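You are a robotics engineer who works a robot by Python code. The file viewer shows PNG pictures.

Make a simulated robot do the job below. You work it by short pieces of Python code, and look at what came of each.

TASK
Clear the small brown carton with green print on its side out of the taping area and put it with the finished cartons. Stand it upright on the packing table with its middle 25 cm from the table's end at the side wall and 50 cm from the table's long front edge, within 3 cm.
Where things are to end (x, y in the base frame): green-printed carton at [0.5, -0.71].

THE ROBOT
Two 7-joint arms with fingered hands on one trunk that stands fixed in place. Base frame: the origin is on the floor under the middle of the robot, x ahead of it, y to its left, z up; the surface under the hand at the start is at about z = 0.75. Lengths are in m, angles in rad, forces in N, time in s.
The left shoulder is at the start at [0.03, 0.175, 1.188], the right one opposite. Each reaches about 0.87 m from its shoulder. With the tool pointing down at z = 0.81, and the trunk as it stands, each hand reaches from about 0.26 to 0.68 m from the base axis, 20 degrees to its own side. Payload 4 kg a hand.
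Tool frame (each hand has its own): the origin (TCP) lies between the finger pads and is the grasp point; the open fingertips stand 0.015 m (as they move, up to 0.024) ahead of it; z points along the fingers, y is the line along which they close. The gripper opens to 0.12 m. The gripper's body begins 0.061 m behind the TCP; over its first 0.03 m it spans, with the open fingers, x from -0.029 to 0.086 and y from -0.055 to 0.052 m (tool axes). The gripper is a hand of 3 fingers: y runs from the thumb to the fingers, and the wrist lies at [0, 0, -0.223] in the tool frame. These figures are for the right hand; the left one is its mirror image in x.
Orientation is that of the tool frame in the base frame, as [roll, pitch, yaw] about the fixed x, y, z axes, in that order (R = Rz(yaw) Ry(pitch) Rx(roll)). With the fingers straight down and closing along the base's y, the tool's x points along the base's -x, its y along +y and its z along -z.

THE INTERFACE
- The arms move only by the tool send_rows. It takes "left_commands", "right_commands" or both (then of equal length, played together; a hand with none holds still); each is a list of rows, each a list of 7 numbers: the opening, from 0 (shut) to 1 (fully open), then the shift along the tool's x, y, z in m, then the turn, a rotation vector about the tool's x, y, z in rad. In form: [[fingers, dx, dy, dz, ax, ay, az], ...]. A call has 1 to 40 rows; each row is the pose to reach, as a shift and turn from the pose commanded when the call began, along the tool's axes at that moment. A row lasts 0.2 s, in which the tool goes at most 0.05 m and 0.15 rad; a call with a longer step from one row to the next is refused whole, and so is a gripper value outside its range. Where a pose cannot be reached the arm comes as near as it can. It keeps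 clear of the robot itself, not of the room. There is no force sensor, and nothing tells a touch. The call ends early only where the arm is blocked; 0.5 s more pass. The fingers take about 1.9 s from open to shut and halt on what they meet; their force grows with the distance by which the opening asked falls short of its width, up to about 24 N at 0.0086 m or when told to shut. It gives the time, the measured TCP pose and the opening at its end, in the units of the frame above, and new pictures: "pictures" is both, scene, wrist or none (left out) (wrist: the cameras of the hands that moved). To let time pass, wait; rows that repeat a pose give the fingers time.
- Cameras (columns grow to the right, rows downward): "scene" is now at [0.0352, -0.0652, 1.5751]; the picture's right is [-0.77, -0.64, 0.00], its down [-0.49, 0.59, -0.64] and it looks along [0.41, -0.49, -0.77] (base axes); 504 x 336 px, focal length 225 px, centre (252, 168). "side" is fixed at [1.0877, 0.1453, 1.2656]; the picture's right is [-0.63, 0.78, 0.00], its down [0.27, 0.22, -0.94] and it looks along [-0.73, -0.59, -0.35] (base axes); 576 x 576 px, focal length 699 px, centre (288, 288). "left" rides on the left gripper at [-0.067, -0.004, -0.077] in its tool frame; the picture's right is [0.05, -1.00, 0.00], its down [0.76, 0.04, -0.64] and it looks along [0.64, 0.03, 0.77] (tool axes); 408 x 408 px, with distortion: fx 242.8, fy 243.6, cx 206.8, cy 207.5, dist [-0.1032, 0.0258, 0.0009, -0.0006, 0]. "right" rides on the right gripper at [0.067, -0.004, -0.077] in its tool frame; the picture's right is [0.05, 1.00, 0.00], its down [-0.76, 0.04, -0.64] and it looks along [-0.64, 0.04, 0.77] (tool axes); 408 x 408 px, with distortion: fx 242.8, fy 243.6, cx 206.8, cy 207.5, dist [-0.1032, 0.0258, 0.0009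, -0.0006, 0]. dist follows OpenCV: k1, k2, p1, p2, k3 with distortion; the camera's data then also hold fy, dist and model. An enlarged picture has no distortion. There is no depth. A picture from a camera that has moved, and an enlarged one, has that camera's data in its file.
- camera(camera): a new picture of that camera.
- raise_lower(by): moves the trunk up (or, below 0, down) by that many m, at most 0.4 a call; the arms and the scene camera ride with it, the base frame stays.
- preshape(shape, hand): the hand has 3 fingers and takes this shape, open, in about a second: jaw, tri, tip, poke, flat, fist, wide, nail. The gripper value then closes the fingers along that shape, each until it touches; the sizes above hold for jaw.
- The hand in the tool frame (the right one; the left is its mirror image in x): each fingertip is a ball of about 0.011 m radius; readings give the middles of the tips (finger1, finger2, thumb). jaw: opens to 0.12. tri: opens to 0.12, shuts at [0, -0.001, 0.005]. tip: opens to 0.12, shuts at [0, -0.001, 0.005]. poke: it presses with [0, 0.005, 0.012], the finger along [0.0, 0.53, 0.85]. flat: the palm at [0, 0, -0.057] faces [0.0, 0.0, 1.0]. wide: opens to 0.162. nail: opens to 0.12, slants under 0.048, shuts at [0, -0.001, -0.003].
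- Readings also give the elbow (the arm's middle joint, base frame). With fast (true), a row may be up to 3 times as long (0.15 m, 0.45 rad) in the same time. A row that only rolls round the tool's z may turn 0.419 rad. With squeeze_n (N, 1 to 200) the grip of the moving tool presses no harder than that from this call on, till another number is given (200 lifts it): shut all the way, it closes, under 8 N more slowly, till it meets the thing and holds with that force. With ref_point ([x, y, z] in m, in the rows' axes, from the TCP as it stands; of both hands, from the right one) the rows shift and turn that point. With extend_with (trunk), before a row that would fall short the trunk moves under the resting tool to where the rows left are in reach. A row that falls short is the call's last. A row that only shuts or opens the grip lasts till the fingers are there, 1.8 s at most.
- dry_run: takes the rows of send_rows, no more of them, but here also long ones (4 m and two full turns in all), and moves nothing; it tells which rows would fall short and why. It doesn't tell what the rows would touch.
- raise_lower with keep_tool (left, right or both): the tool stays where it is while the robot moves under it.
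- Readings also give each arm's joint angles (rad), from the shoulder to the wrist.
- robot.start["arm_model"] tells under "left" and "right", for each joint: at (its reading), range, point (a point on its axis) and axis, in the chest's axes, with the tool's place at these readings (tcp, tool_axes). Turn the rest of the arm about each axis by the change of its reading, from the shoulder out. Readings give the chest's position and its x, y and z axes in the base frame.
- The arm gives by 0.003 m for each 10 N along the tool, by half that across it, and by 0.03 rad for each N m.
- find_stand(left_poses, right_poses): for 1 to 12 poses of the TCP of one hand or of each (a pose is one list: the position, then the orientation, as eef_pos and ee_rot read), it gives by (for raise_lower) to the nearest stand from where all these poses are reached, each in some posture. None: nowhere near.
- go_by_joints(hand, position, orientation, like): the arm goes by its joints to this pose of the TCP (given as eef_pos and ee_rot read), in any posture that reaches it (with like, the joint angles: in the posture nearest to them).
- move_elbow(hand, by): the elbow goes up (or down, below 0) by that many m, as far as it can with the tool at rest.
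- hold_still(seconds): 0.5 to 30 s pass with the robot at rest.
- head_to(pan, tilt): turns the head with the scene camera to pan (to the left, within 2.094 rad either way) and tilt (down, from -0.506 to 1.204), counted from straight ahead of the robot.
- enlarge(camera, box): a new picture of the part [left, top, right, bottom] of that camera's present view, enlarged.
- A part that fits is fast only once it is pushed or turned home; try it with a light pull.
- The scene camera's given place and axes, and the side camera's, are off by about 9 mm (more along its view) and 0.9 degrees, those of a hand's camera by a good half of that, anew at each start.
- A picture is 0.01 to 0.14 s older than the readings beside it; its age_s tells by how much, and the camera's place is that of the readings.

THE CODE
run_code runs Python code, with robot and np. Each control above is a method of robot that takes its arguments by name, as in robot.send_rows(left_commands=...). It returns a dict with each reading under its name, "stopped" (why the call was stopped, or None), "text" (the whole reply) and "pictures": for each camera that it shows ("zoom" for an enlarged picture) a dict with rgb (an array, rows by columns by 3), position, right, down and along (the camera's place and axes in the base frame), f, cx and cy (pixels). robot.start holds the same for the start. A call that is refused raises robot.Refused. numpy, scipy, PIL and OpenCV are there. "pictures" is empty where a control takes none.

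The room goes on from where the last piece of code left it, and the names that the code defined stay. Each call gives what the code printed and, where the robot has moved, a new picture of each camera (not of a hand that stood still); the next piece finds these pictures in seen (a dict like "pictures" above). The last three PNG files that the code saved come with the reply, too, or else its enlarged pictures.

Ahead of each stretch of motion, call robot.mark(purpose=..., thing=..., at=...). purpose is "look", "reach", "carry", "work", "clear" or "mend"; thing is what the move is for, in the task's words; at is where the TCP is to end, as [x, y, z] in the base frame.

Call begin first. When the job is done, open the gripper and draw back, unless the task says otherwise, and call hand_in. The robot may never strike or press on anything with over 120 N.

Request:
begin()

```text
The code runs in /workdir/runs/start0.
t: 0.0
left_eef_pos: [0.5366, -0.045, 1.0546]
left_ee_rot: [3.14, 0.001, -3.14]
left_gripper_width: 0.1197
left_shape: jaw
left_fingertips: [[-0.0158, 0.0703, 0.0053], [0.0147, 0.0711, 0.0052], [0.0002, -0.0718, 0.0033]]
left_joint angles: [-0.497, 0.953, -0.105, 1.26, -0.262, 1.093, 2.142]
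left_elbow: [0.2886, 0.1031, 1.3913]
right_eef_pos: [0.2998, -0.3805, 1.0335]
right_ee_rot: [3.14, 0.0, -3.141]
right_gripper_width: 0.12
right_shape: jaw
right_fingertips: [[0.0143, 0.0692, 0.0055], [-0.0156, 0.0695, 0.006], [0.0004, -0.0725, 0.0029]]
right_joint angles: [0.567, 0.12, 0.005, 2.232, -0.496, 0.658, -1.758]
right_elbow: [0.0963, -0.3237, 1.4816]
trunk travel left (down, up): [-0.25, 0.29]
chest position: [0.0015, 0.0005, 1.1881]
chest axes: [[1.0, 0.0002, -0.0004], [-0.0002, 1.0, 0.0], [0.0004, 0.0, 1.0]]
head pan, tilt: [-0.873, 0.876]
at 0 s; pictures: scene, right, left, side
```

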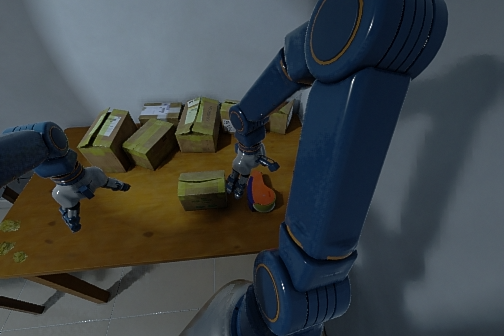

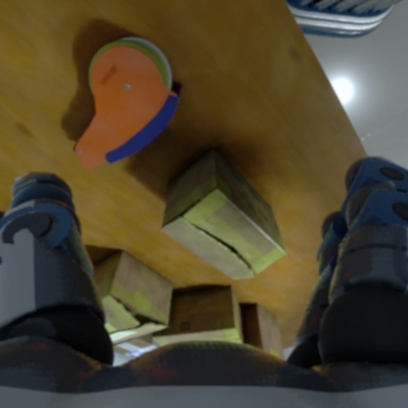

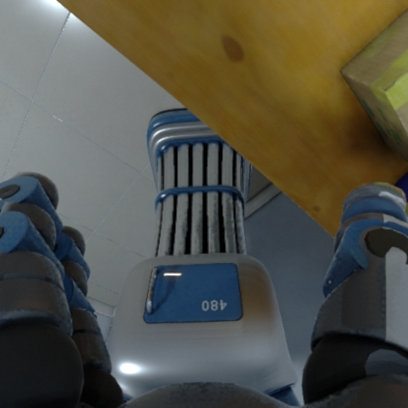

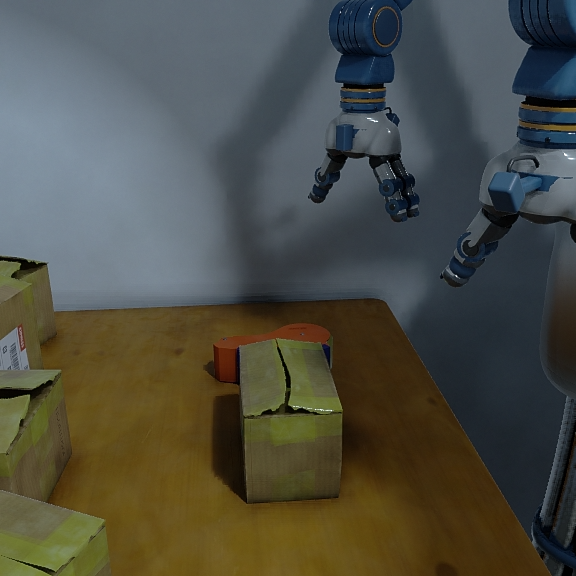

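```python
from PIL import Image
import numpy as np
print(robot.start.keys())
for k,v in robot.start['pictures'].items():
    print(k,{a:b for a,b in v.items() if a!='rgb'})
z1=robot.enlarge(camera='scene',box=[160,150,290,237])
z2=robot.enlarge(camera='scene',box=[60,70,320,243])
z3=robot.enlarge(camera='side',box=[180,300,400,520])
print(z1['text'])
for z in (z1,z2,z3):
    print({a:(b if a!='rgb' else b.shape) for a,b in z['pictures']['zoom'].items()})
```

```text
dict_keys(['stopped', 'text', 't', 'left_eef_pos', 'left_ee_rot', 'left_gripper_width', 'left_shape', 'left_fingertips', 'left_joint angles', 'left_elbow', 'right_eef_pos', 'right_ee_rot', 'right_gripper_width', 'right_shape', 'right_fingertips', 'right_joint angles', 'right_elbow', 'trunk travel left (down, up)', 'chest position', 'chest axes', 'head pan, tilt', 'pictures', 'arm_model'])
scene {'position': array([ 0.0352, -0.0652,  1.5751]), 'right': array([-7.659e-01, -6.429e-01,  2.000e-04]), 'down': array([-0.4944,  0.5887, -0.6396]), 'along': array([ 0.4111, -0.49  , -0.7687]), 'f': 224.6, 'cx': 252.0, 'cy': 168.0, 'age_s': 0.027}
right {'position': array([ 0.2348, -0.3845,  1.111 ]), 'right': array([-5.450e-02,  9.985e-01,  3.000e-04]), 'down': array([0.7639, 0.0414, 0.644 ]), 'along': array([ 0.643 ,  0.0353, -0.765 ]), 'f': 242.8, 'cx': 206.8, 'cy': 207.5, 'fy': 243.6, 'dist': array([-0.1032,  0.0258,  0.0009, -0.0006,  0.    ]), 'model': 'radial', 'age_s': 0.014}
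left {'position': array([ 0.6054, -0.0489,  1.1317]), 'right': array([-5.290e-02, -9.986e-01,  8.000e-04]), 'down': array([-0.7635,  0.041 ,  0.6444]), 'along': array([-0.6436,  0.0335, -0.7646]), 'f': 242.8, 'cx': 206.8, 'cy': 207.5, 'fy': 243.6, 'dist': array([-0.1032,  0.0258,  0.0009, -0.0006,  0.    ]), 'model': 'radial', 'age_s': 0.028}
side {'position': array([1.0877, 0.1453, 1.2656]), 'right': array([-0.627,  0.779,  0.   ]), 'down': array([ 0.272 ,  0.2189, -0.9371]), 'along': array([-0.73  , -0.5876, -0.3492]), 'f': 699.3, 'cx': 288.0, 'cy': 288.0, 'age_s': 0.032}
3.86 times; it has an f, cx and cy of its own
{'position': array([ 0.0352, -0.0652,  1.5751]), 'right': array([-7.659e-01, -6.429e-01,  2.000e-04]), 'down': array([-0.4944,  0.5887, -0.6396]), 'along': array([ 0.4111, -0.49  , -0.7687]), 'f': 867.3, 'cx': 356.3, 'cy': 69.5, 'age_s': 0.027, 'rgb': (336, 504, 3)}
{'position': array([ 0.0352, -0.0652,  1.5751]), 'right': array([-7.659e-01, -6.429e-01,  2.000e-04]), 'down': array([-0.4944,  0.5887, -0.6396]), 'along': array([ 0.4111, -0.49  , -0.7687]), 'f': 435.3, 'cx': 372.2, 'cy': 190.3, 'age_s': 0.027, 'rgb': (336, 504, 3)}
{'position': array([1.0877, 0.1453, 1.2656]), 'right': array([-0.627,  0.779,  0.   ]), 'down': array([ 0.272 ,  0.2189, -0.9371]), 'along': array([-0.73  , -0.5876, -0.3492]), 'f': 1830.8, 'cx': 282.8, 'cy': -31.4, 'age_s': 0.032, 'rgb': (576, 576, 3)}
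at 0 s; pictures: 002_zoom.png, 003_zoom.png, 004_zoom.png
```

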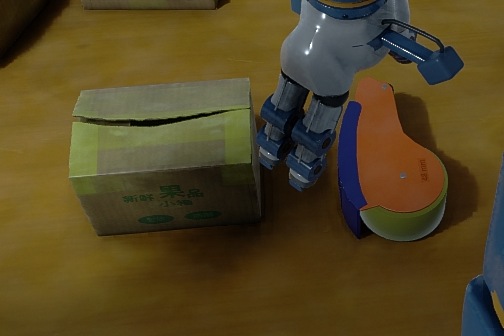

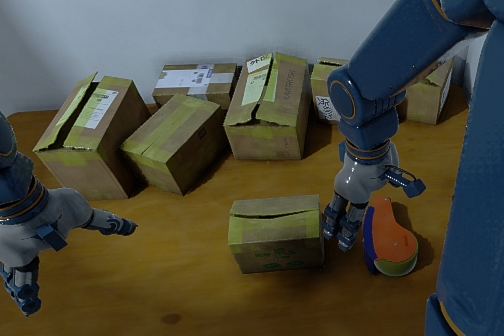

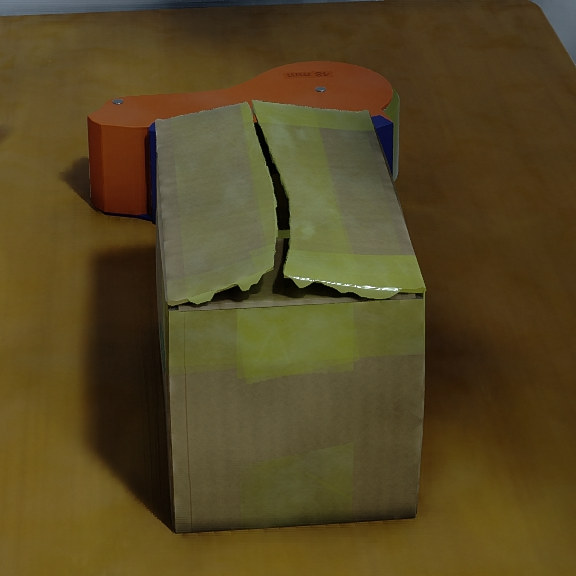

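```python
import cv2
def ray(c,u,v):
    if 'dist' in c and c.get('dist') is not None:
        K=np.array([[c['f'],0,c['cx']],[0,c['fy'],c['cy']],[0,0,1]])
        x,y=cv2.undistortPoints(np.array([[[u,v]]],float),K,np.array(c['dist']))[0,0]
    else:
        x=(u-c['cx'])/c['f']; y=(v-c['cy'])/c['f']
    d=np.array(c['along'])+x*np.array(c['right'])+y*np.array(c['down'])
    return np.array(c['position']),d/np.linalg.norm(d)
def hit(c,u,v,z):
    o,d=ray(c,u,v); return o+d*(z-o[2])/d[2]
def proj(c,p):
    q=np.array(p)-c['position']; X=np.array([q@c['right'],q@c['down'],q@c['along']])
    if 'dist' in c and c.get('dist') is not None:
        K=np.array([[c['f'],0,c['cx']],[0,c['fy'],c['cy']],[0,0,1]])
        return cv2.projectPoints(X[None],np.zeros(3),np.zeros(3),K,np.array(c['dist']))[0][0,0]
    return np.array([c['cx']+c['f']*X[0]/X[2],c['cy']+c['f']*X[1]/X[2]])
def tri(obs):
    A=np.zeros((3,3));b=np.zeros(3);R=[]
    for c,u,v in obs:
        o,d=ray(c,u,v);M=np.eye(3)-np.outer(d,d);A+=M;b+=M@o;R.append((o,M))
    p=np.linalg.solve(A,b)
    return p,[np.linalg.norm(M@(p-o)) for o,M in R]
np.set_printoptions(precision=4,suppress=True)
Z1=z1['pictures']['zoom'];Z2=z2['pictures']['zoom'];Z3=z3['pictures']['zoom']
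S=robot.start['pictures']
print('bottom scene',hit(Z1,98,236,.75),hit(Z1,262,222,.75))
print('bottom side',hit(Z3,175,532,.75),hit(Z3,416,517,.75))
print('top near right(side)',tri([(Z1,69,178),(Z3,425,295)]))
print('top near left(side)',tri([(Z1,81,91),(Z3,168,307)]))
print('top far left(side)',tri([(Z1,249,78),(Z3,156,120)]))
print('top far right(side)',tri([(Z1,252,163),(Z3,369,111)]))
print('bottom',tri([(Z1,98,236),(Z3,416,517)]))
print('table corner',hit(S['side'],383,299,.75), 'edge',hit(S['side'],533,576,.75),hit(S['side'],55,311,.75))
print('scene edge',hit(S['scene'],0,278,.75),hit(S['scene'],278,250,.75))
print('target',proj(S['scene'],[.5,-.71,.75]),proj(S['side'],[.5,-.71,.75]),proj(Z2,[.5,-.71,.75]))
z4=robot.enlarge(camera='scene',box=[170,165,240,212])
z5=robot.enlarge(camera='scene',box=[190,80,320,167])
z6=robot.enlarge(camera='side',box=[0,220,280,500])
```

```text
bottom scene [ 0.5389 -0.2369  0.75  ] [ 0.4167 -0.3616  0.75  ]
bottom side [ 0.5949 -0.3125  0.75  ] [ 0.5195 -0.2356  0.75  ]
top near right(side) (array([ 0.5317, -0.23  ,  0.8733]), [np.float64(0.0035031917450974513), np.float64(0.003503191745097357)])
top near left(side) (array([ 0.6068, -0.3051,  0.8741]), [np.float64(0.0026383936972911946), np.float64(0.0026383936972911607)])
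top far left(side) (array([ 0.4833, -0.4255,  0.8785]), [np.float64(0.0032563039566885785), np.float64(0.003256303956688698)])
top far right(side) (array([ 0.4071, -0.3513,  0.878 ]), [np.float64(0.004392340378545516), np.float64(0.004392340378545603)])
bottom (array([ 0.5308, -0.2315,  0.7606]), [np.float64(0.0032555901969126976), np.float64(0.0032555901969126763)])
table corner [-0.0611 -0.5324  0.75  ] edge [ 0.5002 -0.0122  0.75  ] [ 0.3928 -0.9943  0.75  ]
scene edge [0.8192 0.331  0.75  ] [ 0.1521 -0.3529  0.75  ]
target [263.4902 151.9303] [100.669  373.6095] [394.4693 159.1551]
at 0 s; pictures: 005_zoom.png, 006_zoom.png, 007_zoom.png
```

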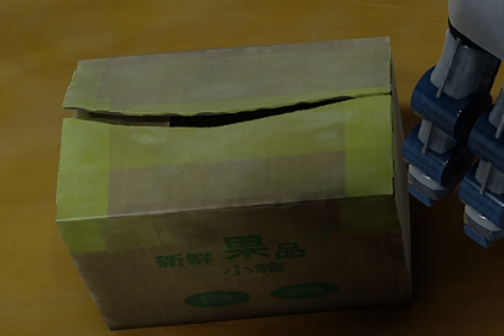

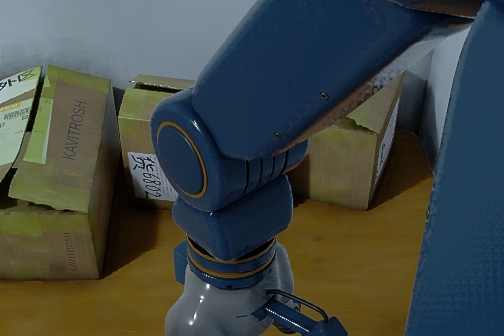

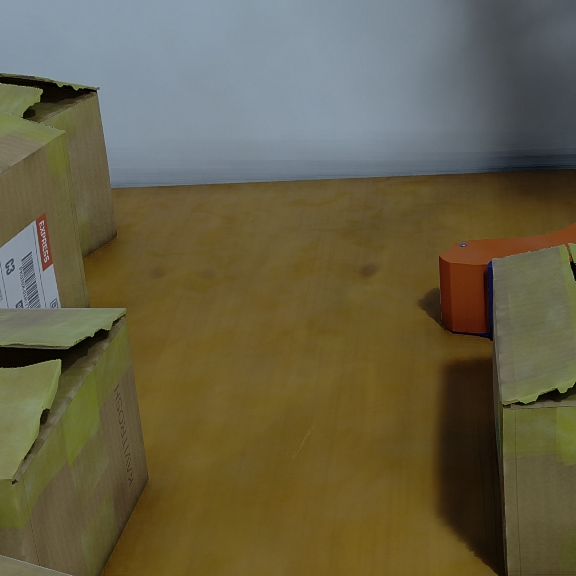

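```python
Z4=z4['pictures']['zoom'];Z5=z5['pictures']['zoom'];Z6=z6['pictures']['zoom']
th=np.radians(44.3); U=np.array([np.cos(th),np.sin(th),0]); V=np.array([np.sin(th),-np.cos(th),0])
T=np.array([.5,-.71,0])
def tv(p): return np.array([(p-T)@U,(p-T)@V,p[2]])
for n,c,u,v in [('far carton corner side',Z6,116,237),('kav corner side',Z6,148,480),('kav scene',Z5,100,279),('lab left',Z5,132,203),('lab',Z5,178,210),('third',Z5,372,210),('third l',Z5,308,206),('third back',Z5,392,146),
  ('disp tip',Z6,450,332),('disp tip scene',Z1,372,120),('disp',Z1,360,238),('disp',Z1,410,242),('corner',S['side'],383,299)]:
    p=hit(c,u,v,.755); print(n,p,tv(p))
print('kav corner',tri([(Z6,148,480),(Z5,100,279)]))
print('carton',tv(np.array([.507,-.328,0])))
print('disp screw',tri([(Z3,320,90),(Z1,404,176)]),tri([(Z3,119,102),(Z1,385,88)]))
print(robot.start['arm_model']['right'])
```

```text
far carton corner side [ 0.4638 -0.8833  0.755 ] [-0.1469  0.0988  0.755 ]
kav corner side [ 0.6655 -0.5494  0.755 ] [0.2306 0.0007 0.755 ]
kav scene [ 0.6808 -0.5493  0.755 ] [0.2416 0.0113 0.755 ]
lab left [ 0.7535 -0.6824  0.755 ] [0.2007 0.1573 0.755 ]
lab [ 0.6936 -0.7135  0.755 ] [0.1362 0.1377 0.755 ]
third [ 0.4849 -0.8888  0.755 ] [-0.1357  0.1174  0.755 ]
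third l [ 0.5588 -0.8376  0.755 ] [-0.0471  0.1324  0.755 ]
third back [ 0.5435 -1.0273  0.755 ] [-0.1905  0.2574  0.755 ]
disp tip [ 0.4079 -0.5388  0.755 ] [ 0.0536 -0.1869  0.755 ]
disp tip scene [ 0.4101 -0.5408  0.755 ] [ 0.0539 -0.1839  0.755 ]
disp [ 0.3215 -0.4127  0.755 ] [ 0.0799 -0.3374  0.755 ]
disp [ 0.2781 -0.443   0.755 ] [ 0.0277 -0.3461  0.755 ]
corner [-0.05   -0.5258  0.755 ] [-0.265 -0.516  0.755]
kav corner (array([ 0.672 , -0.5416,  0.7635]), [np.float64(0.002443726935067652), np.float64(0.0024437269350676993)])
carton [ 0.2718 -0.2685  0.    ]
disp screw (array([ 0.3059, -0.4613,  0.8238]), [np.float64(0.0053093686328102635), np.float64(0.005309368632810193)]) (array([ 0.3931, -0.5398,  0.8239]), [np.float64(0.003879999739725449), np.float64(0.0038799997397253854)])
{'at': [0.56723, 0.11956, 0.00489, 2.23297, -0.49532, 0.65764, -1.7579], 'range': [[-2.25147, 2.25147], [-1.46608, 2.05949], [-2.56563, 2.56563], [0.03491, 2.56563], [-2.86234, 2.86234], [-2.00713, 2.00713], [-3.00197, 3.00197]], 'point': [[0.0296, -0.1201, -0.1501], [0.0296, -0.175, 0.0002], [0.0396, -0.215, 0.0911], [0.0932, -0.3247, 0.2927], [0.1737, -0.3573, 0.2343], [0.2993, -0.3811, 0.069], [0.2993, -0.381, -0.001]], 'axis': [[0.0003, 0.3429, -0.9394], [0.5372, 0.7923, 0.2894], [0.1003, -0.4006, 0.9107], [0.533, 0.7946, 0.2908], [0.6009, -0.1135, -0.7912], [0.1859, 0.9826, 0.0002], [0.0004, 0.0001, -1.0]], 'slides': [False, False, False, False, False, False, False], 'tcp': [0.2994, -0.381, -0.1535], 'tool_axes': [[-1.0, -0.0002, -0.0004], [-0.0002, 1.0, 0.0001], [0.0004, 0.0001, -1.0]]}
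at 0 s; pictures: none, as the robot has not moved
```

```python
from scipy.spatial.transform import Rotation as Rot
a=robot.enlarge(camera='side',box=[290,95,440,245])
b=robot.enlarge(camera='scene',box=[35,150,145,240])
A=a['pictures']['zoom']
def pose(r,h='right'):
    return np.array(r[h+'_eef_pos']),Rot.from_euler('xyz',r[h+'_ee_rot'])
p0,R0=pose(robot.start)
for y in (-.072,.07):
    print(proj(A,p0+R0.apply([0,y,.004])))
print(proj(A,p0+R0.apply([0,0,-.057])))
def Rdown(yaw): return Rot.from_euler('z',yaw)*Rot.from_matrix(np.diag([-1.,1,-1]))
def rel(p0,R0,p,R,g):
    return [g]+list(R0.inv().apply(np.array(p)-p0))+list((R0.inv()*R).as_rotvec())
for yaw in (th, th-np.pi):
    R=Rdown(yaw)
    rows=[rel(p0,R0,p,R,1) for p in ([.507,-.328,.96],[.507,-.328,.85],[.507,-.328,.93],[.5,-.71,.93],[.5,-.71,.85],[.5,-.71,1.0])]
    d=robot.dry_run(right_commands=rows); print(d['text'])
    print(robot.find_stand(right_poses=[list(p)+list(R.as_euler('xyz')) for p in ([.507,-.328,.85],[.5,-.71,.85],[.5,-.71,.95])])['text'])
```

```text
[ 67.6362 411.6068]
[395.5491 471.4031]
[231.8804 271.4511]
right hand would fall short: row 4, 5, 6 (row 4: joint 7 at its end (1 is at the shoulder); short by 0.099 m and 0.0 rad; no clear posture reaches the last pose from here; with extend_with the robot looks for a place from which the rows are in reach)
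right fingertips at the last pose, as now bent (base frame): [[0.44, -0.671, 0.996], [0.462, -0.65, 0.996], [0.55, -0.762, 0.999]]
by: None
right hand would fall short: row 4, 5, 6 (row 4: the arm is stretched; short by 0.097 m and 0.0 rad; no clear posture reaches the last pose from here; with extend_with the robot looks for a place from which the rows are in reach)
right fingertips at the last pose, as now bent (base frame): [[0.559, -0.75, 0.996], [0.538, -0.771, 0.997], [0.45, -0.659, 0.998]]
by: None
at 0 s; pictures: scene, side, 008_zoom.png, 009_zoom.png
```

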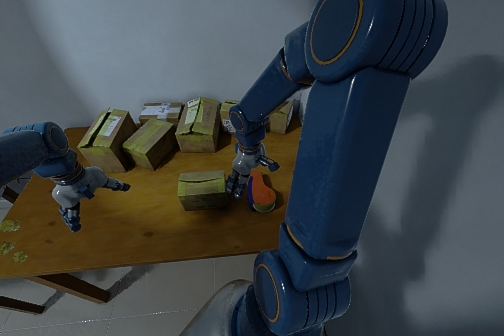

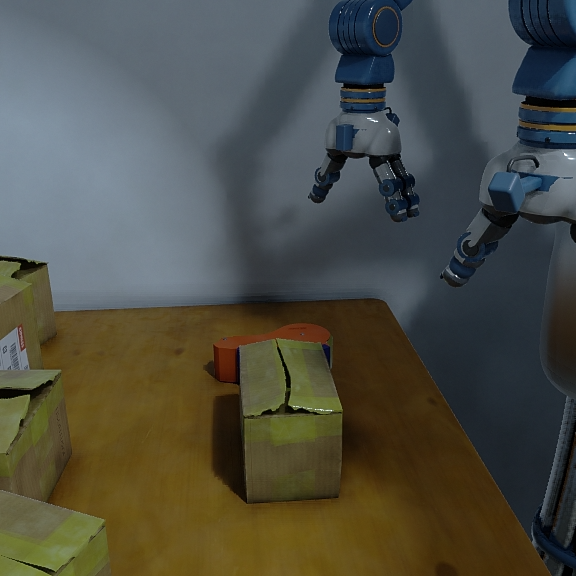

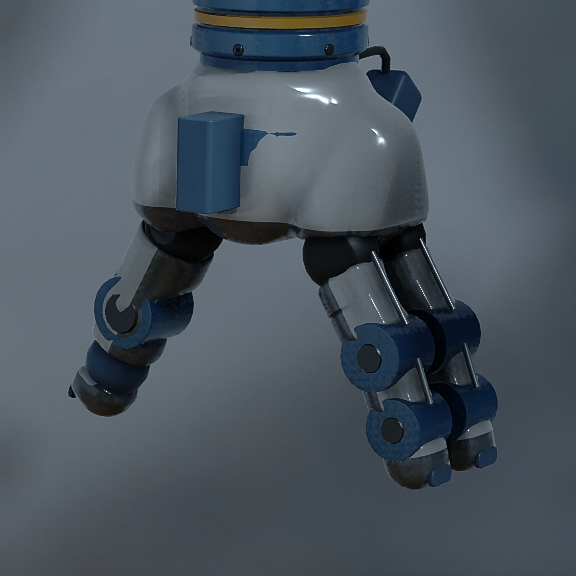

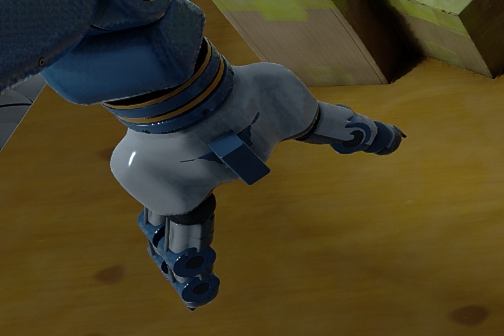

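```python
def Rt(head,t,camup=True):
    # fingers point along heading and down, tilted by t from vertical
    h=np.array([np.cos(head),np.sin(head),0]);Zv=np.array([0,0,1.])
    z=h*np.sin(t)-Zv*np.cos(t); x=h*np.cos(t)+Zv*np.sin(t)
    if not camup: x=-x
    return Rot.from_matrix(np.c_[x,np.cross(z,x),z])
C=np.array([.507,-.328,0])
for camup in (True,False):
  for tdeg in (20,25,30,35,40):
    for off in (0.0,0.025):
        t=np.radians(tdeg)
        R1=Rt(th,t,camup);R2=Rt(th-np.pi/2,t,camup)
        P1=C-off*U+[0,0,.855];P2=T-off*V+[0,0,.855]
        seq=[(P1+[0,0,.1],R1),(P1,R1),(P1+[0,0,.1],R1),(P2+[0,0,.1],R2),(P2,R2)]
        rows=[rel(p0,R0,p,R,1) for p,R in seq]
        d=robot.dry_run(right_commands=rows)
        f=robot.find_stand(right_poses=[list(p)+list(R.as_euler('xyz')) for p,R in seq])
        print(camup,tdeg,off,d['text'].split('\n')[0][:220],'|',f['text'])
```

```text
True 20 0.0 right hand would fall short: row 4, 5 (row 4: joint 7 at its end (1 is at the shoulder); short by 0.089 m and 1.117 rad; the last pose is in reach with the trunk moved by -0.05 m; with extend_with the robot looks for a p | by: None
True 20 0.025 right hand would fall short: row 4, 5 (row 4: joint 7 at its end (1 is at the shoulder); short by 0.076 m and 1.03 rad; another posture of the arm reaches the last pose; with extend_with the robot looks for a place from  | by: None
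True 25 0.0 right hand would fall short: row 4, 5 (row 4: joint 7 at its end (1 is at the shoulder); short by 0.083 m and 1.047 rad; another posture of the arm reaches the last pose; with extend_with the robot looks for a place from | by: None
True 25 0.025 right hand would fall short: row 4, 5 (row 4: joint 7 at its end (1 is at the shoulder); short by 0.07 m and 0.96 rad; another posture of the arm reaches the last pose; with extend_with the robot looks for a place from w | by: 0.0
True 30 0.0 right hand would fall short: row 4, 5 (row 4: joint 7 at its end (1 is at the shoulder); short by 0.077 m and 0.96 rad; another posture of the arm reaches the last pose; with extend_with the robot looks for a place from  | by: -0.1
True 30 0.025 right hand would fall short: row 4, 5 (row 4: joint 7 at its end (1 is at the shoulder); short by 0.063 m and 0.855 rad; another posture of the arm reaches the last pose; with extend_with the robot looks for a place from | by: -0.1
True 35 0.0 right hand would fall short: row 4, 5 (row 4: joint 7 at its end (1 is at the shoulder); short by 0.066 m and 0.838 rad; another posture of the arm reaches the last pose; with extend_with the robot looks for a place from | by: -0.1
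True 35 0.025 right hand would fall short: row 4, 5 (row 4: joint 7 at its end (1 is at the shoulder); short by 0.053 m and 0.716 rad; another posture of the arm reaches the last pose; with extend_with the robot looks for a place from | by: -0.1
True 40 0.0 right hand would fall short: row 4, 5 (row 4: the arm is stretched; short by 0.228 m and 2.827 rad; another posture of the arm reaches the last pose; with extend_with the robot looks for a place from which the rows are i | by: -0.1
True 40 0.025 right hand would fall short: row 4, 5 (row 4: joint 7 at its end (1 is at the shoulder); short by 0.037 m and 0.524 rad; another posture of the arm reaches the last pose; with extend_with the robot looks for a place from | by: -0.1
False 20 0.0 right hand would fall short: row 5 (row 5: the arm is stretched; short by 0.011 m and 0.0 rad; the last pose is in reach with the trunk moved by -0.05 m; with extend_with the robot looks for a place from which the rows a | by: None
False 20 0.025 every row is in reach | by: None
False 25 0.0 every row is in reach | by: None
False 25 0.025 every row is in reach | by: 0.0
False 30 0.0 every row is in reach | by: -0.1
False 30 0.025 every row is in reach | by: -0.1
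False 35 0.0 every row is in reach | by: -0.1
False 35 0.025 every row is in reach | by: -0.1
False 40 0.0 every row is in reach | by: -0.1
False 40 0.025 every row is in reach | by: -0.1
at 0 s; pictures: scene, side
```

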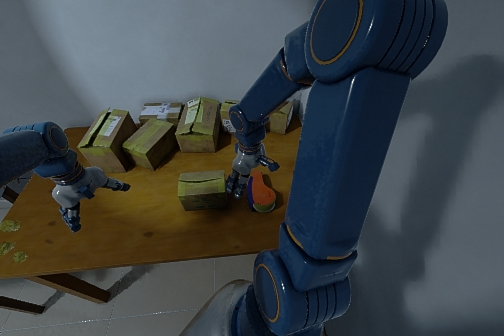

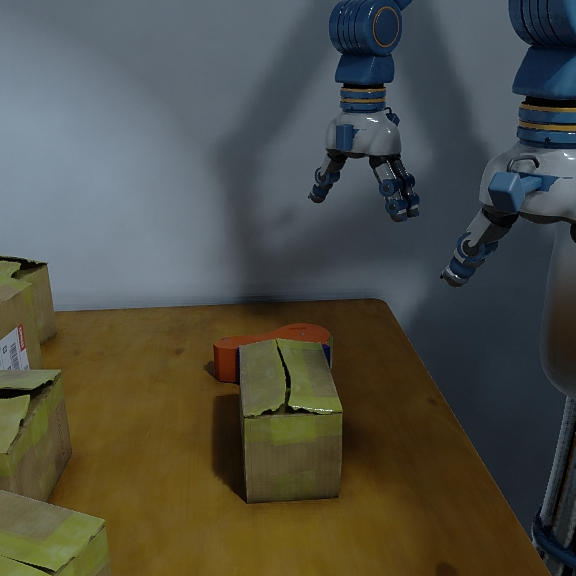

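```python
r1=robot.enlarge(camera='right',box=[140,130,310,300])
l1=robot.enlarge(camera='left',box=[268,0,408,180])
RZ=r1['pictures']['zoom'];LZ=l1['pictures']['zoom']
for c in (RZ,LZ): print({a:(b if a!='rgb' else b.shape) for a,b in c.items()})
def save(c,name,s=2,gain=1.6):
    im=np.clip((c['rgb']/255.)**0.75*gain*255/1.2,0,255).astype(np.uint8)
    Image.fromarray(im).resize((im.shape[1]*s,im.shape[0]*s),Image.BICUBIC).save(name)
save(RZ,'rz.png');save(LZ,'lz.png');save(Z4,'z4.png')
```

```text
{'position': array([ 0.2348, -0.3845,  1.111 ]), 'right': array([-0.0545,  0.9985,  0.0003]), 'down': array([0.7639, 0.0414, 0.644 ]), 'along': array([ 0.643 ,  0.0353, -0.765 ]), 'f': 566.2, 'cx': 159.0, 'cy': 185.8, 'age_s': 0.014, 'rgb': (408, 408, 3)}
{'position': array([ 0.6054, -0.0489,  1.1317]), 'right': array([-0.0529, -0.9986,  0.0008]), 'down': array([-0.7635,  0.041 ,  0.6444]), 'along': array([-0.6436,  0.0335, -0.7646]), 'f': 485.9, 'cx': -57.6, 'cy': 463.2, 'age_s': 0.028, 'rgb': (408, 408, 3)}
at 0 s; pictures: rz.png, lz.png, z4.png
```

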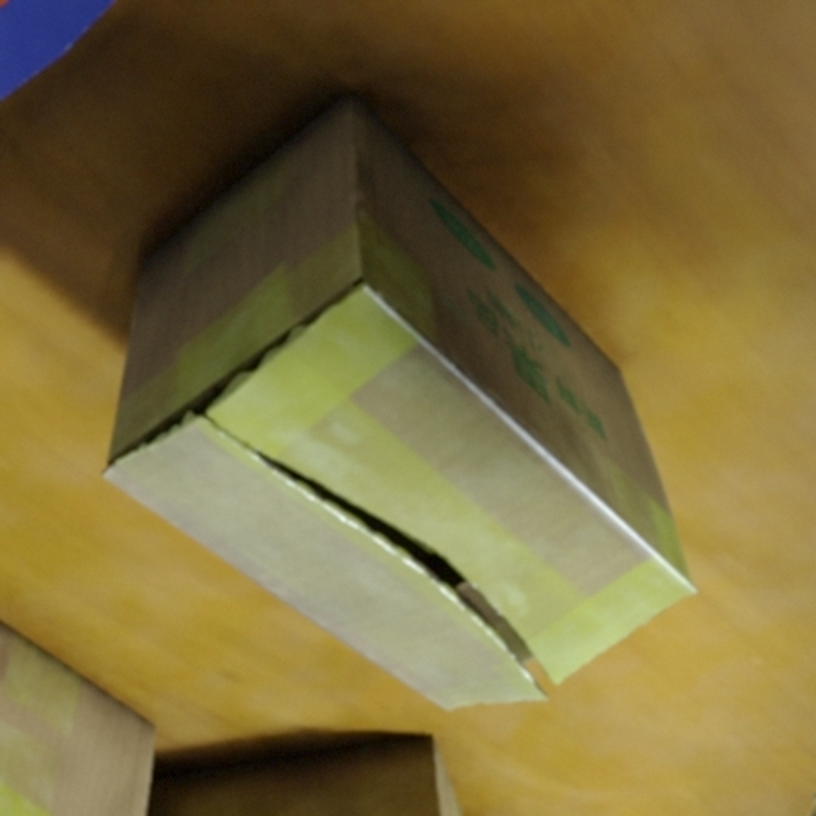

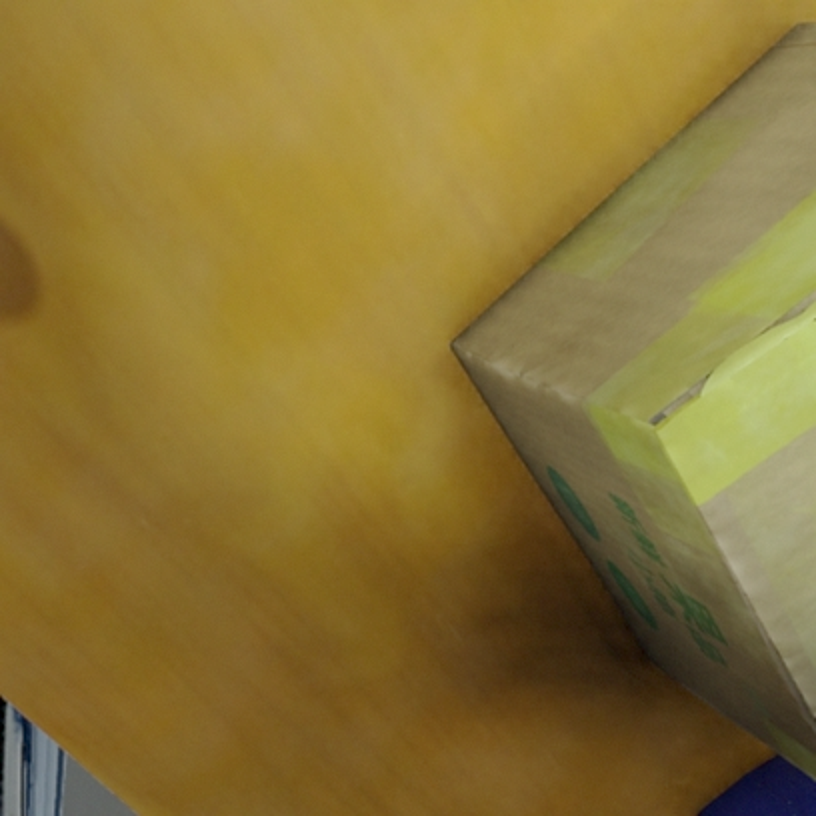

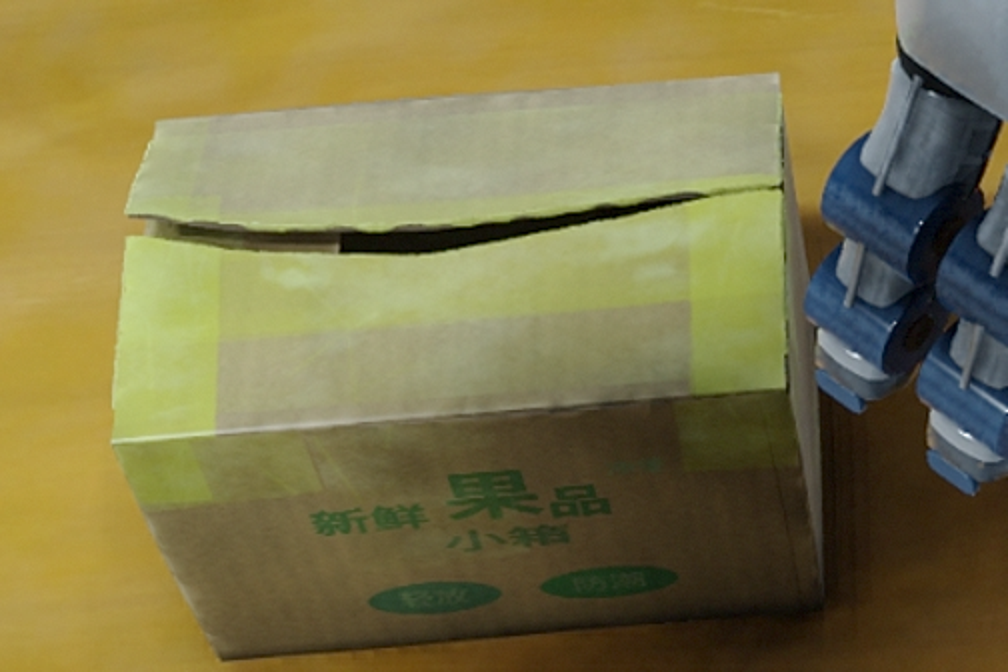

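```python
from scipy.optimize import least_squares
def adj(c,e):
    R=Rot.from_rotvec(e[3:]); d=dict(c)
    d['position']=c['position']+e[:3]
    for k in ('right','down','along'): d[k]=R.apply(c[k])
    return d
# corner code (su,sv,top)
obs=[('r',RZ,(-1,-1,1),363/2,283/2),('r',RZ,(-1,1,1),105/2,470/2),('r',RZ,(1,-1,1),696/2,591/2),('r',RZ,(1,1,1),450/2,709/2),
('r',RZ,(-1,-1,0),352/2,95/2),('r',RZ,(1,-1,0),619/2,367/2),('r',RZ,(-1,1,0),141/2,264/2),
('l',LZ,(1,-1,0),451/2,345/2),('l',LZ,(1,1,0),800/2,23/2),('l',LZ,(1,-1,1),655/2,427/2),('l',LZ,(-1,-1,0),650/2,658/2),
('s',Z4,(1,-1,1),112/2,442/2),('s',Z4,(1,1,1),156/2,122/2),('s',Z4,(-1,1,1),779/2,73/2),('s',Z4,(-1,-1,1),788/2,389/2),('s',Z4,(1,-1,0),222/2,660/2),('s',Z4,(-1,-1,0),824/2,609/2),
('d',Z3,(1,-1,1),425,294),('d',Z3,(1,1,1),167,306),('d',Z3,(-1,1,1),156,120),('d',Z3,(-1,-1,1),369,111),('d',Z3,(1,-1,0),416,517),('d',Z3,(1,1,0),175,532)]
ci={'r':0,'l':1,'s':2,'d':3}
def corner(b,k):
    cx,cy,z0,a,L,W,H=b
    u=np.array([np.cos(a),np.sin(a),0]);v=np.array([np.sin(a),-np.cos(a),0])
    return np.array([cx,cy,z0+H*k[2]])+u*L/2*k[0]+v*W/2*k[1]
ft=[p0+R0.apply(f) for f in robot.start['right_fingertips']]
extra=[('d',A,ft[2],104,390),('d',A,ft[1],417,463),('d',A,ft[0],471,447)]
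def res(x):
    b=x[:7];E=x[7:].reshape(4,6);r=[]
    for n,c,k,u,v in obs:
        q=corner(b,k); sc=np.linalg.norm(q-c['position'])/c['f']
        r+=list((proj(adj(c,E[ci[n]]),q)-[u,v])*sc/0.001)
    for n,c,q,u,v in extra:
        sc=np.linalg.norm(q-c['position'])/c['f']
        r+=list((proj(adj(c,E[ci[n]]),q)-[u,v])*sc/0.002)
    for i,s in enumerate((.55,.55,1,1)):
        r+=list(E[i,:3]/(0.006*s))+list(E[i,3:]/(0.01*s))
    return np.array(r)
x0=np.r_[.507,-.328,.755,th,.172,.106,.118,np.zeros(24)]
sol=least_squares(res,x0,x_scale=0.01)
cov=np.linalg.inv(sol.jac.T@sol.jac)
print(sol.x[:7],np.degrees(sol.x[3]),np.sqrt(np.diag(cov))[:7]);print(sol.x[7:].reshape(4,6));print(sol.fun.round(1))
B=sol.x[:7];E=sol.x[7:].reshape(4,6)
for n,k,c,u,v in [('far carton corner side','d',Z6,116,237),('kav corner side','d',Z6,148,480),('kav scene','s',Z5,100,279),('lab left','s',Z5,132,203),('lab','s',Z5,178,210),('third','s',Z5,372,210),('third l','s',Z5,308,206),
  ('disp tip','d',Z6,450,332),('corner','d',S['side'],383,299),('edge','d',S['side'],533,576),('end','d',S['side'],55,311),('edge','s',S['scene'],0,278),('edge','s',S['scene'],278,250)]:
    p=hit(adj(c,E[ci[k]]),u,v,B[2]); print(n,p,tv(p))
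print('flap',tri([(adj(Z4,E[2]),126/2,214/2),(adj(RZ,E[0]),548/2,699/2)]),tri([(adj(Z4,E[2]),779/2,186/2),(adj(RZ,E[0]),195/2,413/2),(adj(Z3,E[3]),251,101)]))
```

```text
[ 0.5107 -0.3382  0.7504  0.7871  0.1731  0.107   0.1151] 45.09860948778592 [0.002  0.0019 0.0025 0.0037 0.001  0.0007 0.0009]
[[-0.0008 -0.0005  0.003   0.0069  0.0001 -0.0045]
 [ 0.0007  0.0012  0.0005 -0.004   0.0031  0.0017]
 [-0.0005 -0.0029 -0.0034  0.0039  0.0002 -0.0082]
 [-0.0028 -0.0051  0.0022  0.0084 -0.0087  0.0147]]
[ 0.4  0.4 -0.7  1.4 -0.8 -1.3 -1.1  0.  -0.2 -1.6  1.4  1.8  1.1 -0.5
 -0.7 -1.6 -0.1  0.6 -0.2  0.1  1.   0.7  1.   0.5  0.8 -0.5 -0.1 -0.
 -0.5 -0.1 -1.   0.3  0.  -0.1 -0.2 -1.2  0.7 -0.9 -0.   0.6 -0.7  0.8
  0.5  0.5 -0.3  0.3  1.4 -1.   0.1  0.5 -1.6 -0.1 -0.2 -0.1  0.9  1.3
  0.  -0.8  0.2  0.4  0.1 -0.7  0.6  0.3 -0.1 -0.5 -0.6  0.4  0.  -0.8
 -0.5 -0.8  0.4  0.8 -0.9  1.5]
far carton corner side [ 0.4891 -0.8786  0.7504] [-0.1256  0.1131  0.7504]
kav corner side [ 0.6795 -0.5526  0.7504] [0.2384 0.0127 0.7504]
kav scene [ 0.6756 -0.5538  0.7504] [0.2347 0.0108 0.7504]
lab left [ 0.7466 -0.687   0.7504] [0.1926 0.1558 0.7504]
lab [ 0.6865 -0.7174  0.7504] [0.1283 0.1356 0.7504]
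third [ 0.4764 -0.8901  0.7504] [-0.1427  0.1124  0.7504]
third l [ 0.5506 -0.8398  0.7504] [-0.0544  0.1283  0.7504]
disp tip [ 0.4259 -0.5429  0.7504] [ 0.0636 -0.1713  0.7504]
corner [-0.0195 -0.5316  0.7504] [-0.2472 -0.4905  0.7504]
edge [ 0.5095 -0.02    0.7504] [ 0.4887 -0.4872  0.7504]
end [ 0.4289 -0.9752  0.7504] [-0.2361  0.1401  0.7504]
edge [0.8195 0.3237 0.7504] [ 0.9506 -0.5167  0.7504]
edge [ 0.1484 -0.3519  0.7504] [-0.0015 -0.5019  0.7504]
flap (array([ 0.5793, -0.2836,  0.8804]), [np.float64(0.00020770904231027265), np.float64(0.00020770904231044295)]) (array([ 0.4532, -0.4055,  0.8739]), [np.float64(0.001515246356069437), np.float64(0.001999870347699937), np.float64(0.001198992027102409)])
at 0 s; pictures: none, as the robot has not moved
```

```python
from scipy.spatial.transform import Slerp
ab=B[3];Ub=np.array([np.cos(ab),np.sin(ab),0])
tilt=np.radians(23);off=0.010
Rg=Rt(ab,tilt,False)
Pg=np.array([B[0],B[1],.855])-off*Ub
zt=Rg.apply([0,0,1])
Ppre=Pg-0.06*zt
def bez(P,s):
    P=[np.array(p,float) for p in P]
    while len(P)>1: P=[a*(1-s)+b*s for a,b in zip(P[:-1],P[1:])]
    return P[0]
def ease(s): return s*s*(3-2*s)
def check(rows):
    r=np.array([[0]*7]+rows,float)
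    dp=np.linalg.norm(np.diff(r[:,1:4],axis=0),axis=1)
    Rr=Rot.from_rotvec(r[:,4:]); da=(Rr[:-1].inv()*Rr[1:]).magnitude()
    return dp.max(),da.max()
def show(r,h='right'):
    print(r['stopped'],r['t'],r[h+'_eef_pos'],r[h+'_ee_rot'],r[h+'_gripper_width'],r[h+'_fingertips'],r[h+'_joint angles'],r[h+'_elbow'],r['chest position'])
n=12;sl=Slerp([0,1],Rot.concatenate([R0,Rg]))
ctrl=[p0,p0+np.array([.08,0,0]),Ppre-0.07*zt,Ppre]
rows=[rel(p0,R0,bez(ctrl,ease(i/n)),sl(ease(min(1,i/(n-1)))),1) for i in range(1,n+1)]
print(check(rows),Pg,Ppre)
d=robot.dry_run(right_commands=rows);print(d['text'])
assert 'every row is in reach' in d['text']
robot.mark(purpose='reach',thing='green-printed carton',at=[float(v) for v in Pg])
r=robot.preshape(shape='wide',hand='right');show(r)
r=robot.send_rows(right_commands=rows,pictures='both');show(r)
cmd=(Ppre,Rg)
```

```text
(np.float64(0.03091395108274019), np.float64(0.11939484866370076)) [ 0.5036 -0.3453  0.855 ] [ 0.4871 -0.3619  0.9102]
every row is in reach
right fingertips at the last pose, as now bent (base frame): [[0.429, -0.322, 0.901], [0.449, -0.302, 0.912], [0.539, -0.413, 0.909]]
None 0.9 [0.2998, -0.3806, 1.0335] [3.14, 0.0, -3.141] 0.1607 [[0.015, 0.0897, -0.0075], [-0.016, 0.0902, -0.0079], [0.0001, -0.0908, -0.0117]] [0.567, 0.12, 0.005, 2.232, -0.496, 0.658, -1.758] [0.0963, -0.3237, 1.4816] [0.0015, 0.0004, 1.1881]
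None 3.8 [0.4867, -0.3628, 0.9102] [-3.14, 0.4, -2.358] 0.1619 [[0.0153, 0.0916, -0.0106], [-0.0142, 0.0911, -0.01], [0.0001, -0.0908, -0.0117]] [0.862, 0.752, 0.393, 1.721, -0.349, 0.461, -2.716] [0.2039, -0.4217, 1.3321] [0.0011, 0.0008, 1.1875]
at 4 s; pictures: scene, right, side
```

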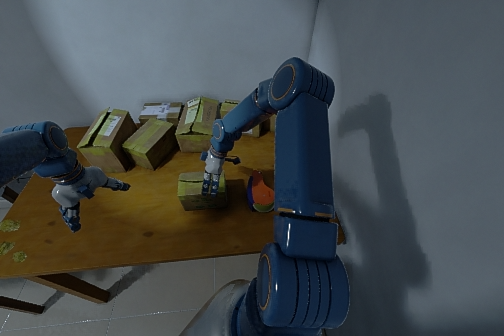

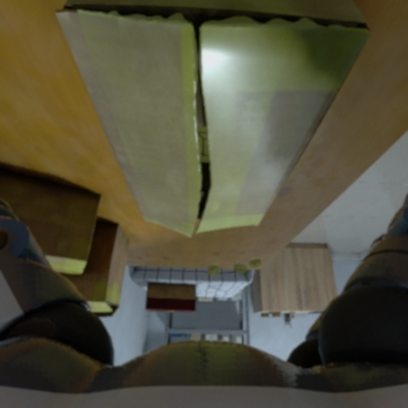

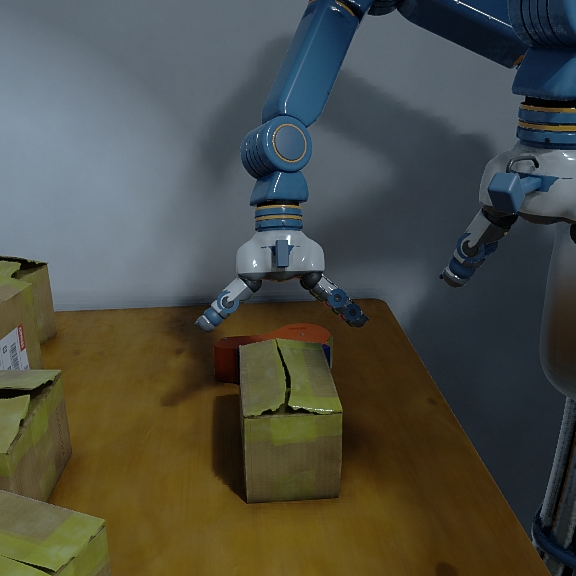

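```python
H1=seen['right']
pm,Rm=pose(r)
for k,uv in (((-1,1,1),(56,11)),((-1,-1,1),(370,28)),((1,1,1),(146,220)),((1,-1,1),(260,224))):
    q=hit(H1,*uv,B[2]+B[6])
    print(k,proj(adj(H1,E[0]),corner(B,k)),proj(H1,corner(B,k)),uv,q-corner(B,k),Rm.inv().apply(q-pm))
Vb=np.array([np.sin(ab),-np.cos(ab),0])
Rp=Rt(ab-np.pi/2,tilt,False)
Pp=T-(off+0.004)*Vb+[0,0,.855]
seq=[(Pg,Rg),(Pg+[0,0,.11],Rg),(Pp+[0,0,.11],Rp),(Pp,Rp)]
d=robot.dry_run(right_commands=[rel(*cmd,p,R,1) for p,R in seq]);print(d['text'])
a=robot.enlarge(camera='side',box=[180,220,380,420])
```

```text
(-1, 1, 1) [59.9279  7.1958] [57.5495  9.0452] (56, 11) [ 0.001  -0.0001  0.    ] [ 0.0648 -0.0541  0.0212]
(-1, -1, 1) [372.7137  26.0793] [377.9314  30.8322] (370, 28) [ 0.0019 -0.0027  0.    ] [0.0661 0.0505 0.0204]
(1, 1, 1) [147.4914 218.7305] [146.5971 222.1188] (146, 220) [-0.0037 -0.0032  0.    ] [-0.0896 -0.0523  0.0865]
(1, -1, 1) [259.7115 222.5048] [259.858  226.6004] (260, 224) [-0.0034 -0.0053  0.    ] [-0.0881  0.0531  0.0856]
every row is in reach
right fingertips at the last pose, as now bent (base frame): [[0.542, -0.624, 0.86], [0.561, -0.644, 0.871], [0.422, -0.762, 0.868]]
at 4 s; pictures: scene, side, 063_zoom.png
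```

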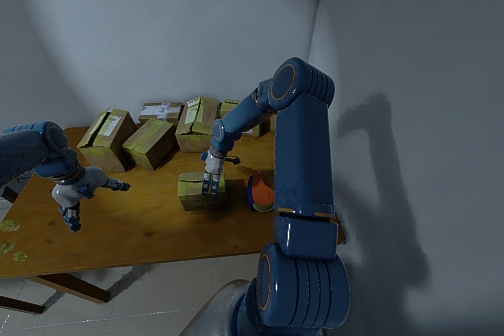

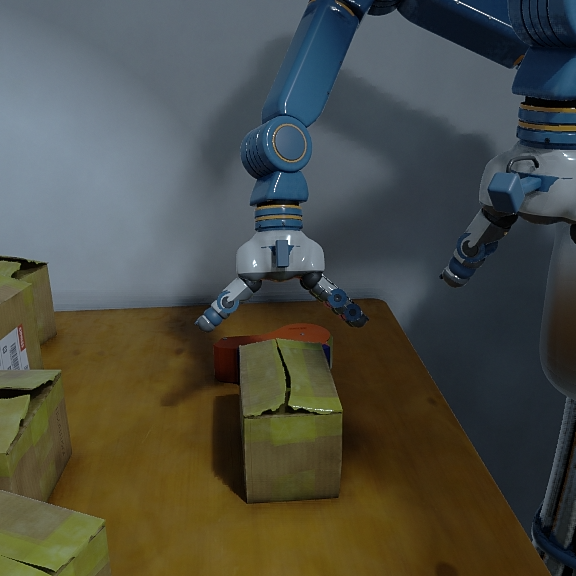

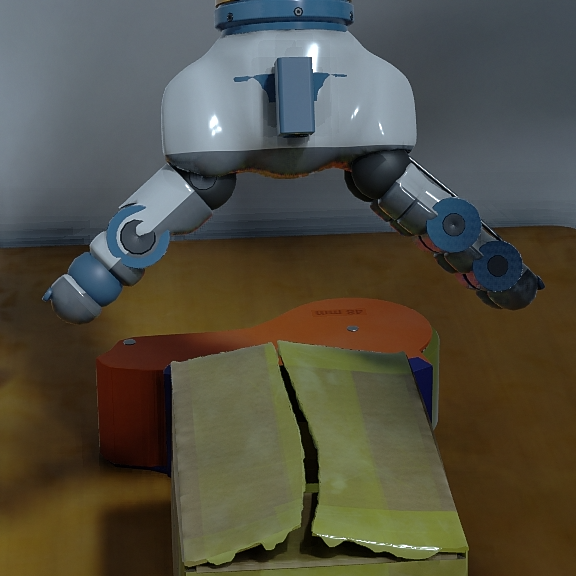

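```python
n=5
rows=[rel(*cmd,Ppre+(Pg-Ppre)*ease(i/n),Rg,g) for i,g in zip(range(1,n+1),(1,1,1,.95,.9))]
rows.append(rel(*cmd,Pg,Rg,0))
print(check(rows))
robot.mark(purpose='reach',thing='green-printed carton',at=[float(v) for v in Pg])
r=robot.send_rows(right_commands=rows,pictures='both');show(r);print(r['text'])
cmd=(Pg,Rg)
a=robot.enlarge(camera='side',box=[180,260,420,510])
```

```text
(np.float64(0.017760000000000033), np.float64(0.0))
None 6.6 [0.5051, -0.3464, 0.8563] [-3.14, 0.4, -2.358] 0.1235 [[0.0144, 0.0778, -0.0006], [-0.0146, 0.0687, 0.0059], [0.0004, -0.0745, 0.001]] [0.799, 0.899, 0.335, 1.639, -0.391, 0.387, -2.681] [0.233, -0.4187, 1.2919] [0.0011, 0.0008, 1.1875]
t: 6.6
left_eef_pos: [0.5369, -0.0451, 1.0542]
left_ee_rot: [3.14, 0.001, -3.14]
left_gripper_width: 0.1197
left_shape: jaw
left_fingertips: [[-0.0158, 0.0703, 0.0053], [0.0147, 0.0711, 0.0052], [0.0002, -0.0718, 0.0033]]
left_joint angles: [-0.497, 0.955, -0.105, 1.258, -0.26, 1.096, 2.14]
left_elbow: [0.2908, 0.1065, 1.3866]
right_eef_pos: [0.5051, -0.3464, 0.8563]
right_ee_rot: [-3.14, 0.4, -2.358]
right_gripper_width: 0.1235
right_shape: wide
right_fingertips: [[0.0144, 0.0778, -0.0006], [-0.0146, 0.0687, 0.0059], [0.0004, -0.0745, 0.001]]
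right_joint angles: [0.799, 0.899, 0.335, 1.639, -0.391, 0.387, -2.681]
right_elbow: [0.233, -0.4187, 1.2919]
right joints allow a turn about the tool's z of: [6.283, -0.873]
trunk travel left (down, up): [-0.25, 0.29]
chest position: [0.0011, 0.0008, 1.1875]
chest axes: [[1.0, 0.0001, -0.0003], [-0.0001, 1.0, 0.0], [0.0003, 0.0, 1.0]]
head pan, tilt: [-0.873, 0.876]
at 7 s; pictures: scene, right, side, 066_zoom.png
```

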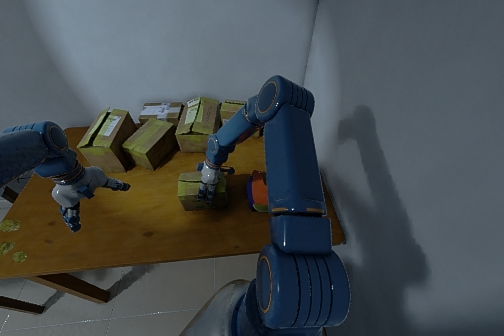

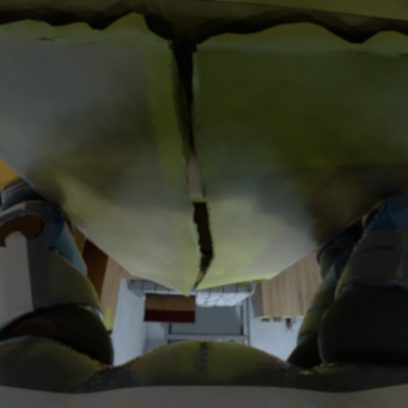

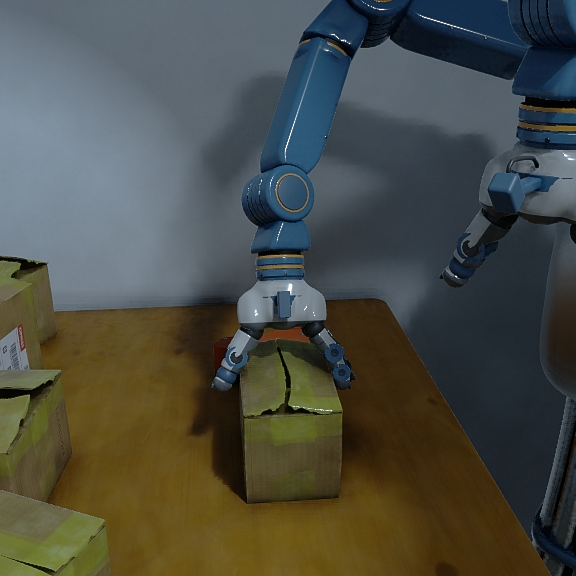

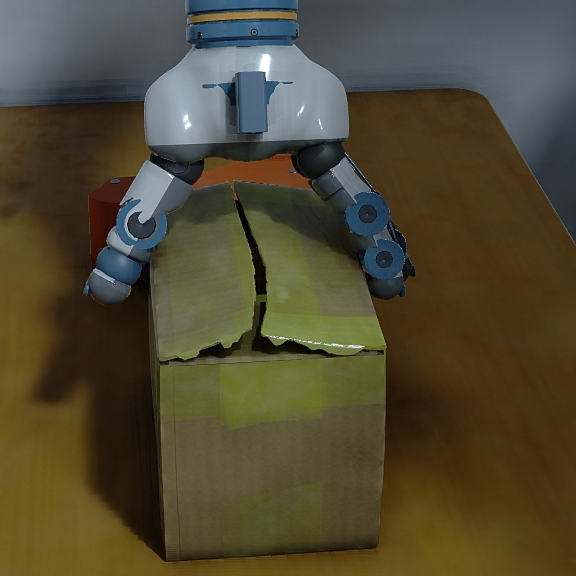

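```python
H2=seen['right']
Pl=Pg+[0,0,.03]
rows=[rel(*cmd,Pg+(Pl-Pg)*s,Rg,0) for s in (.1,.3,.6,.85,1)]
robot.mark(purpose='carry',thing='green-printed carton',at=[float(v) for v in Pp])
r=robot.send_rows(right_commands=rows,pictures='both');show(r)
cmd=(Pl,Rg)
a=robot.enlarge(camera='side',box=[180,260,420,510])
b=robot.enlarge(camera='scene',box=[160,140,280,220])
```

```text
None 8.1 [0.5052, -0.3459, 0.8879] [-3.129, 0.403, -2.353] 0.1059 [[0.0148, 0.0538, 0.0103], [-0.0151, 0.0476, 0.0077], [-0.0001, -0.047, 0.0084]] [0.798, 0.822, 0.354, 1.682, -0.384, 0.414, -2.663] [0.221, -0.4168, 1.3132] [0.0009, 0.001, 1.1876]
at 8 s; pictures: scene, right, side, 069_zoom.png, 070_zoom.png
```

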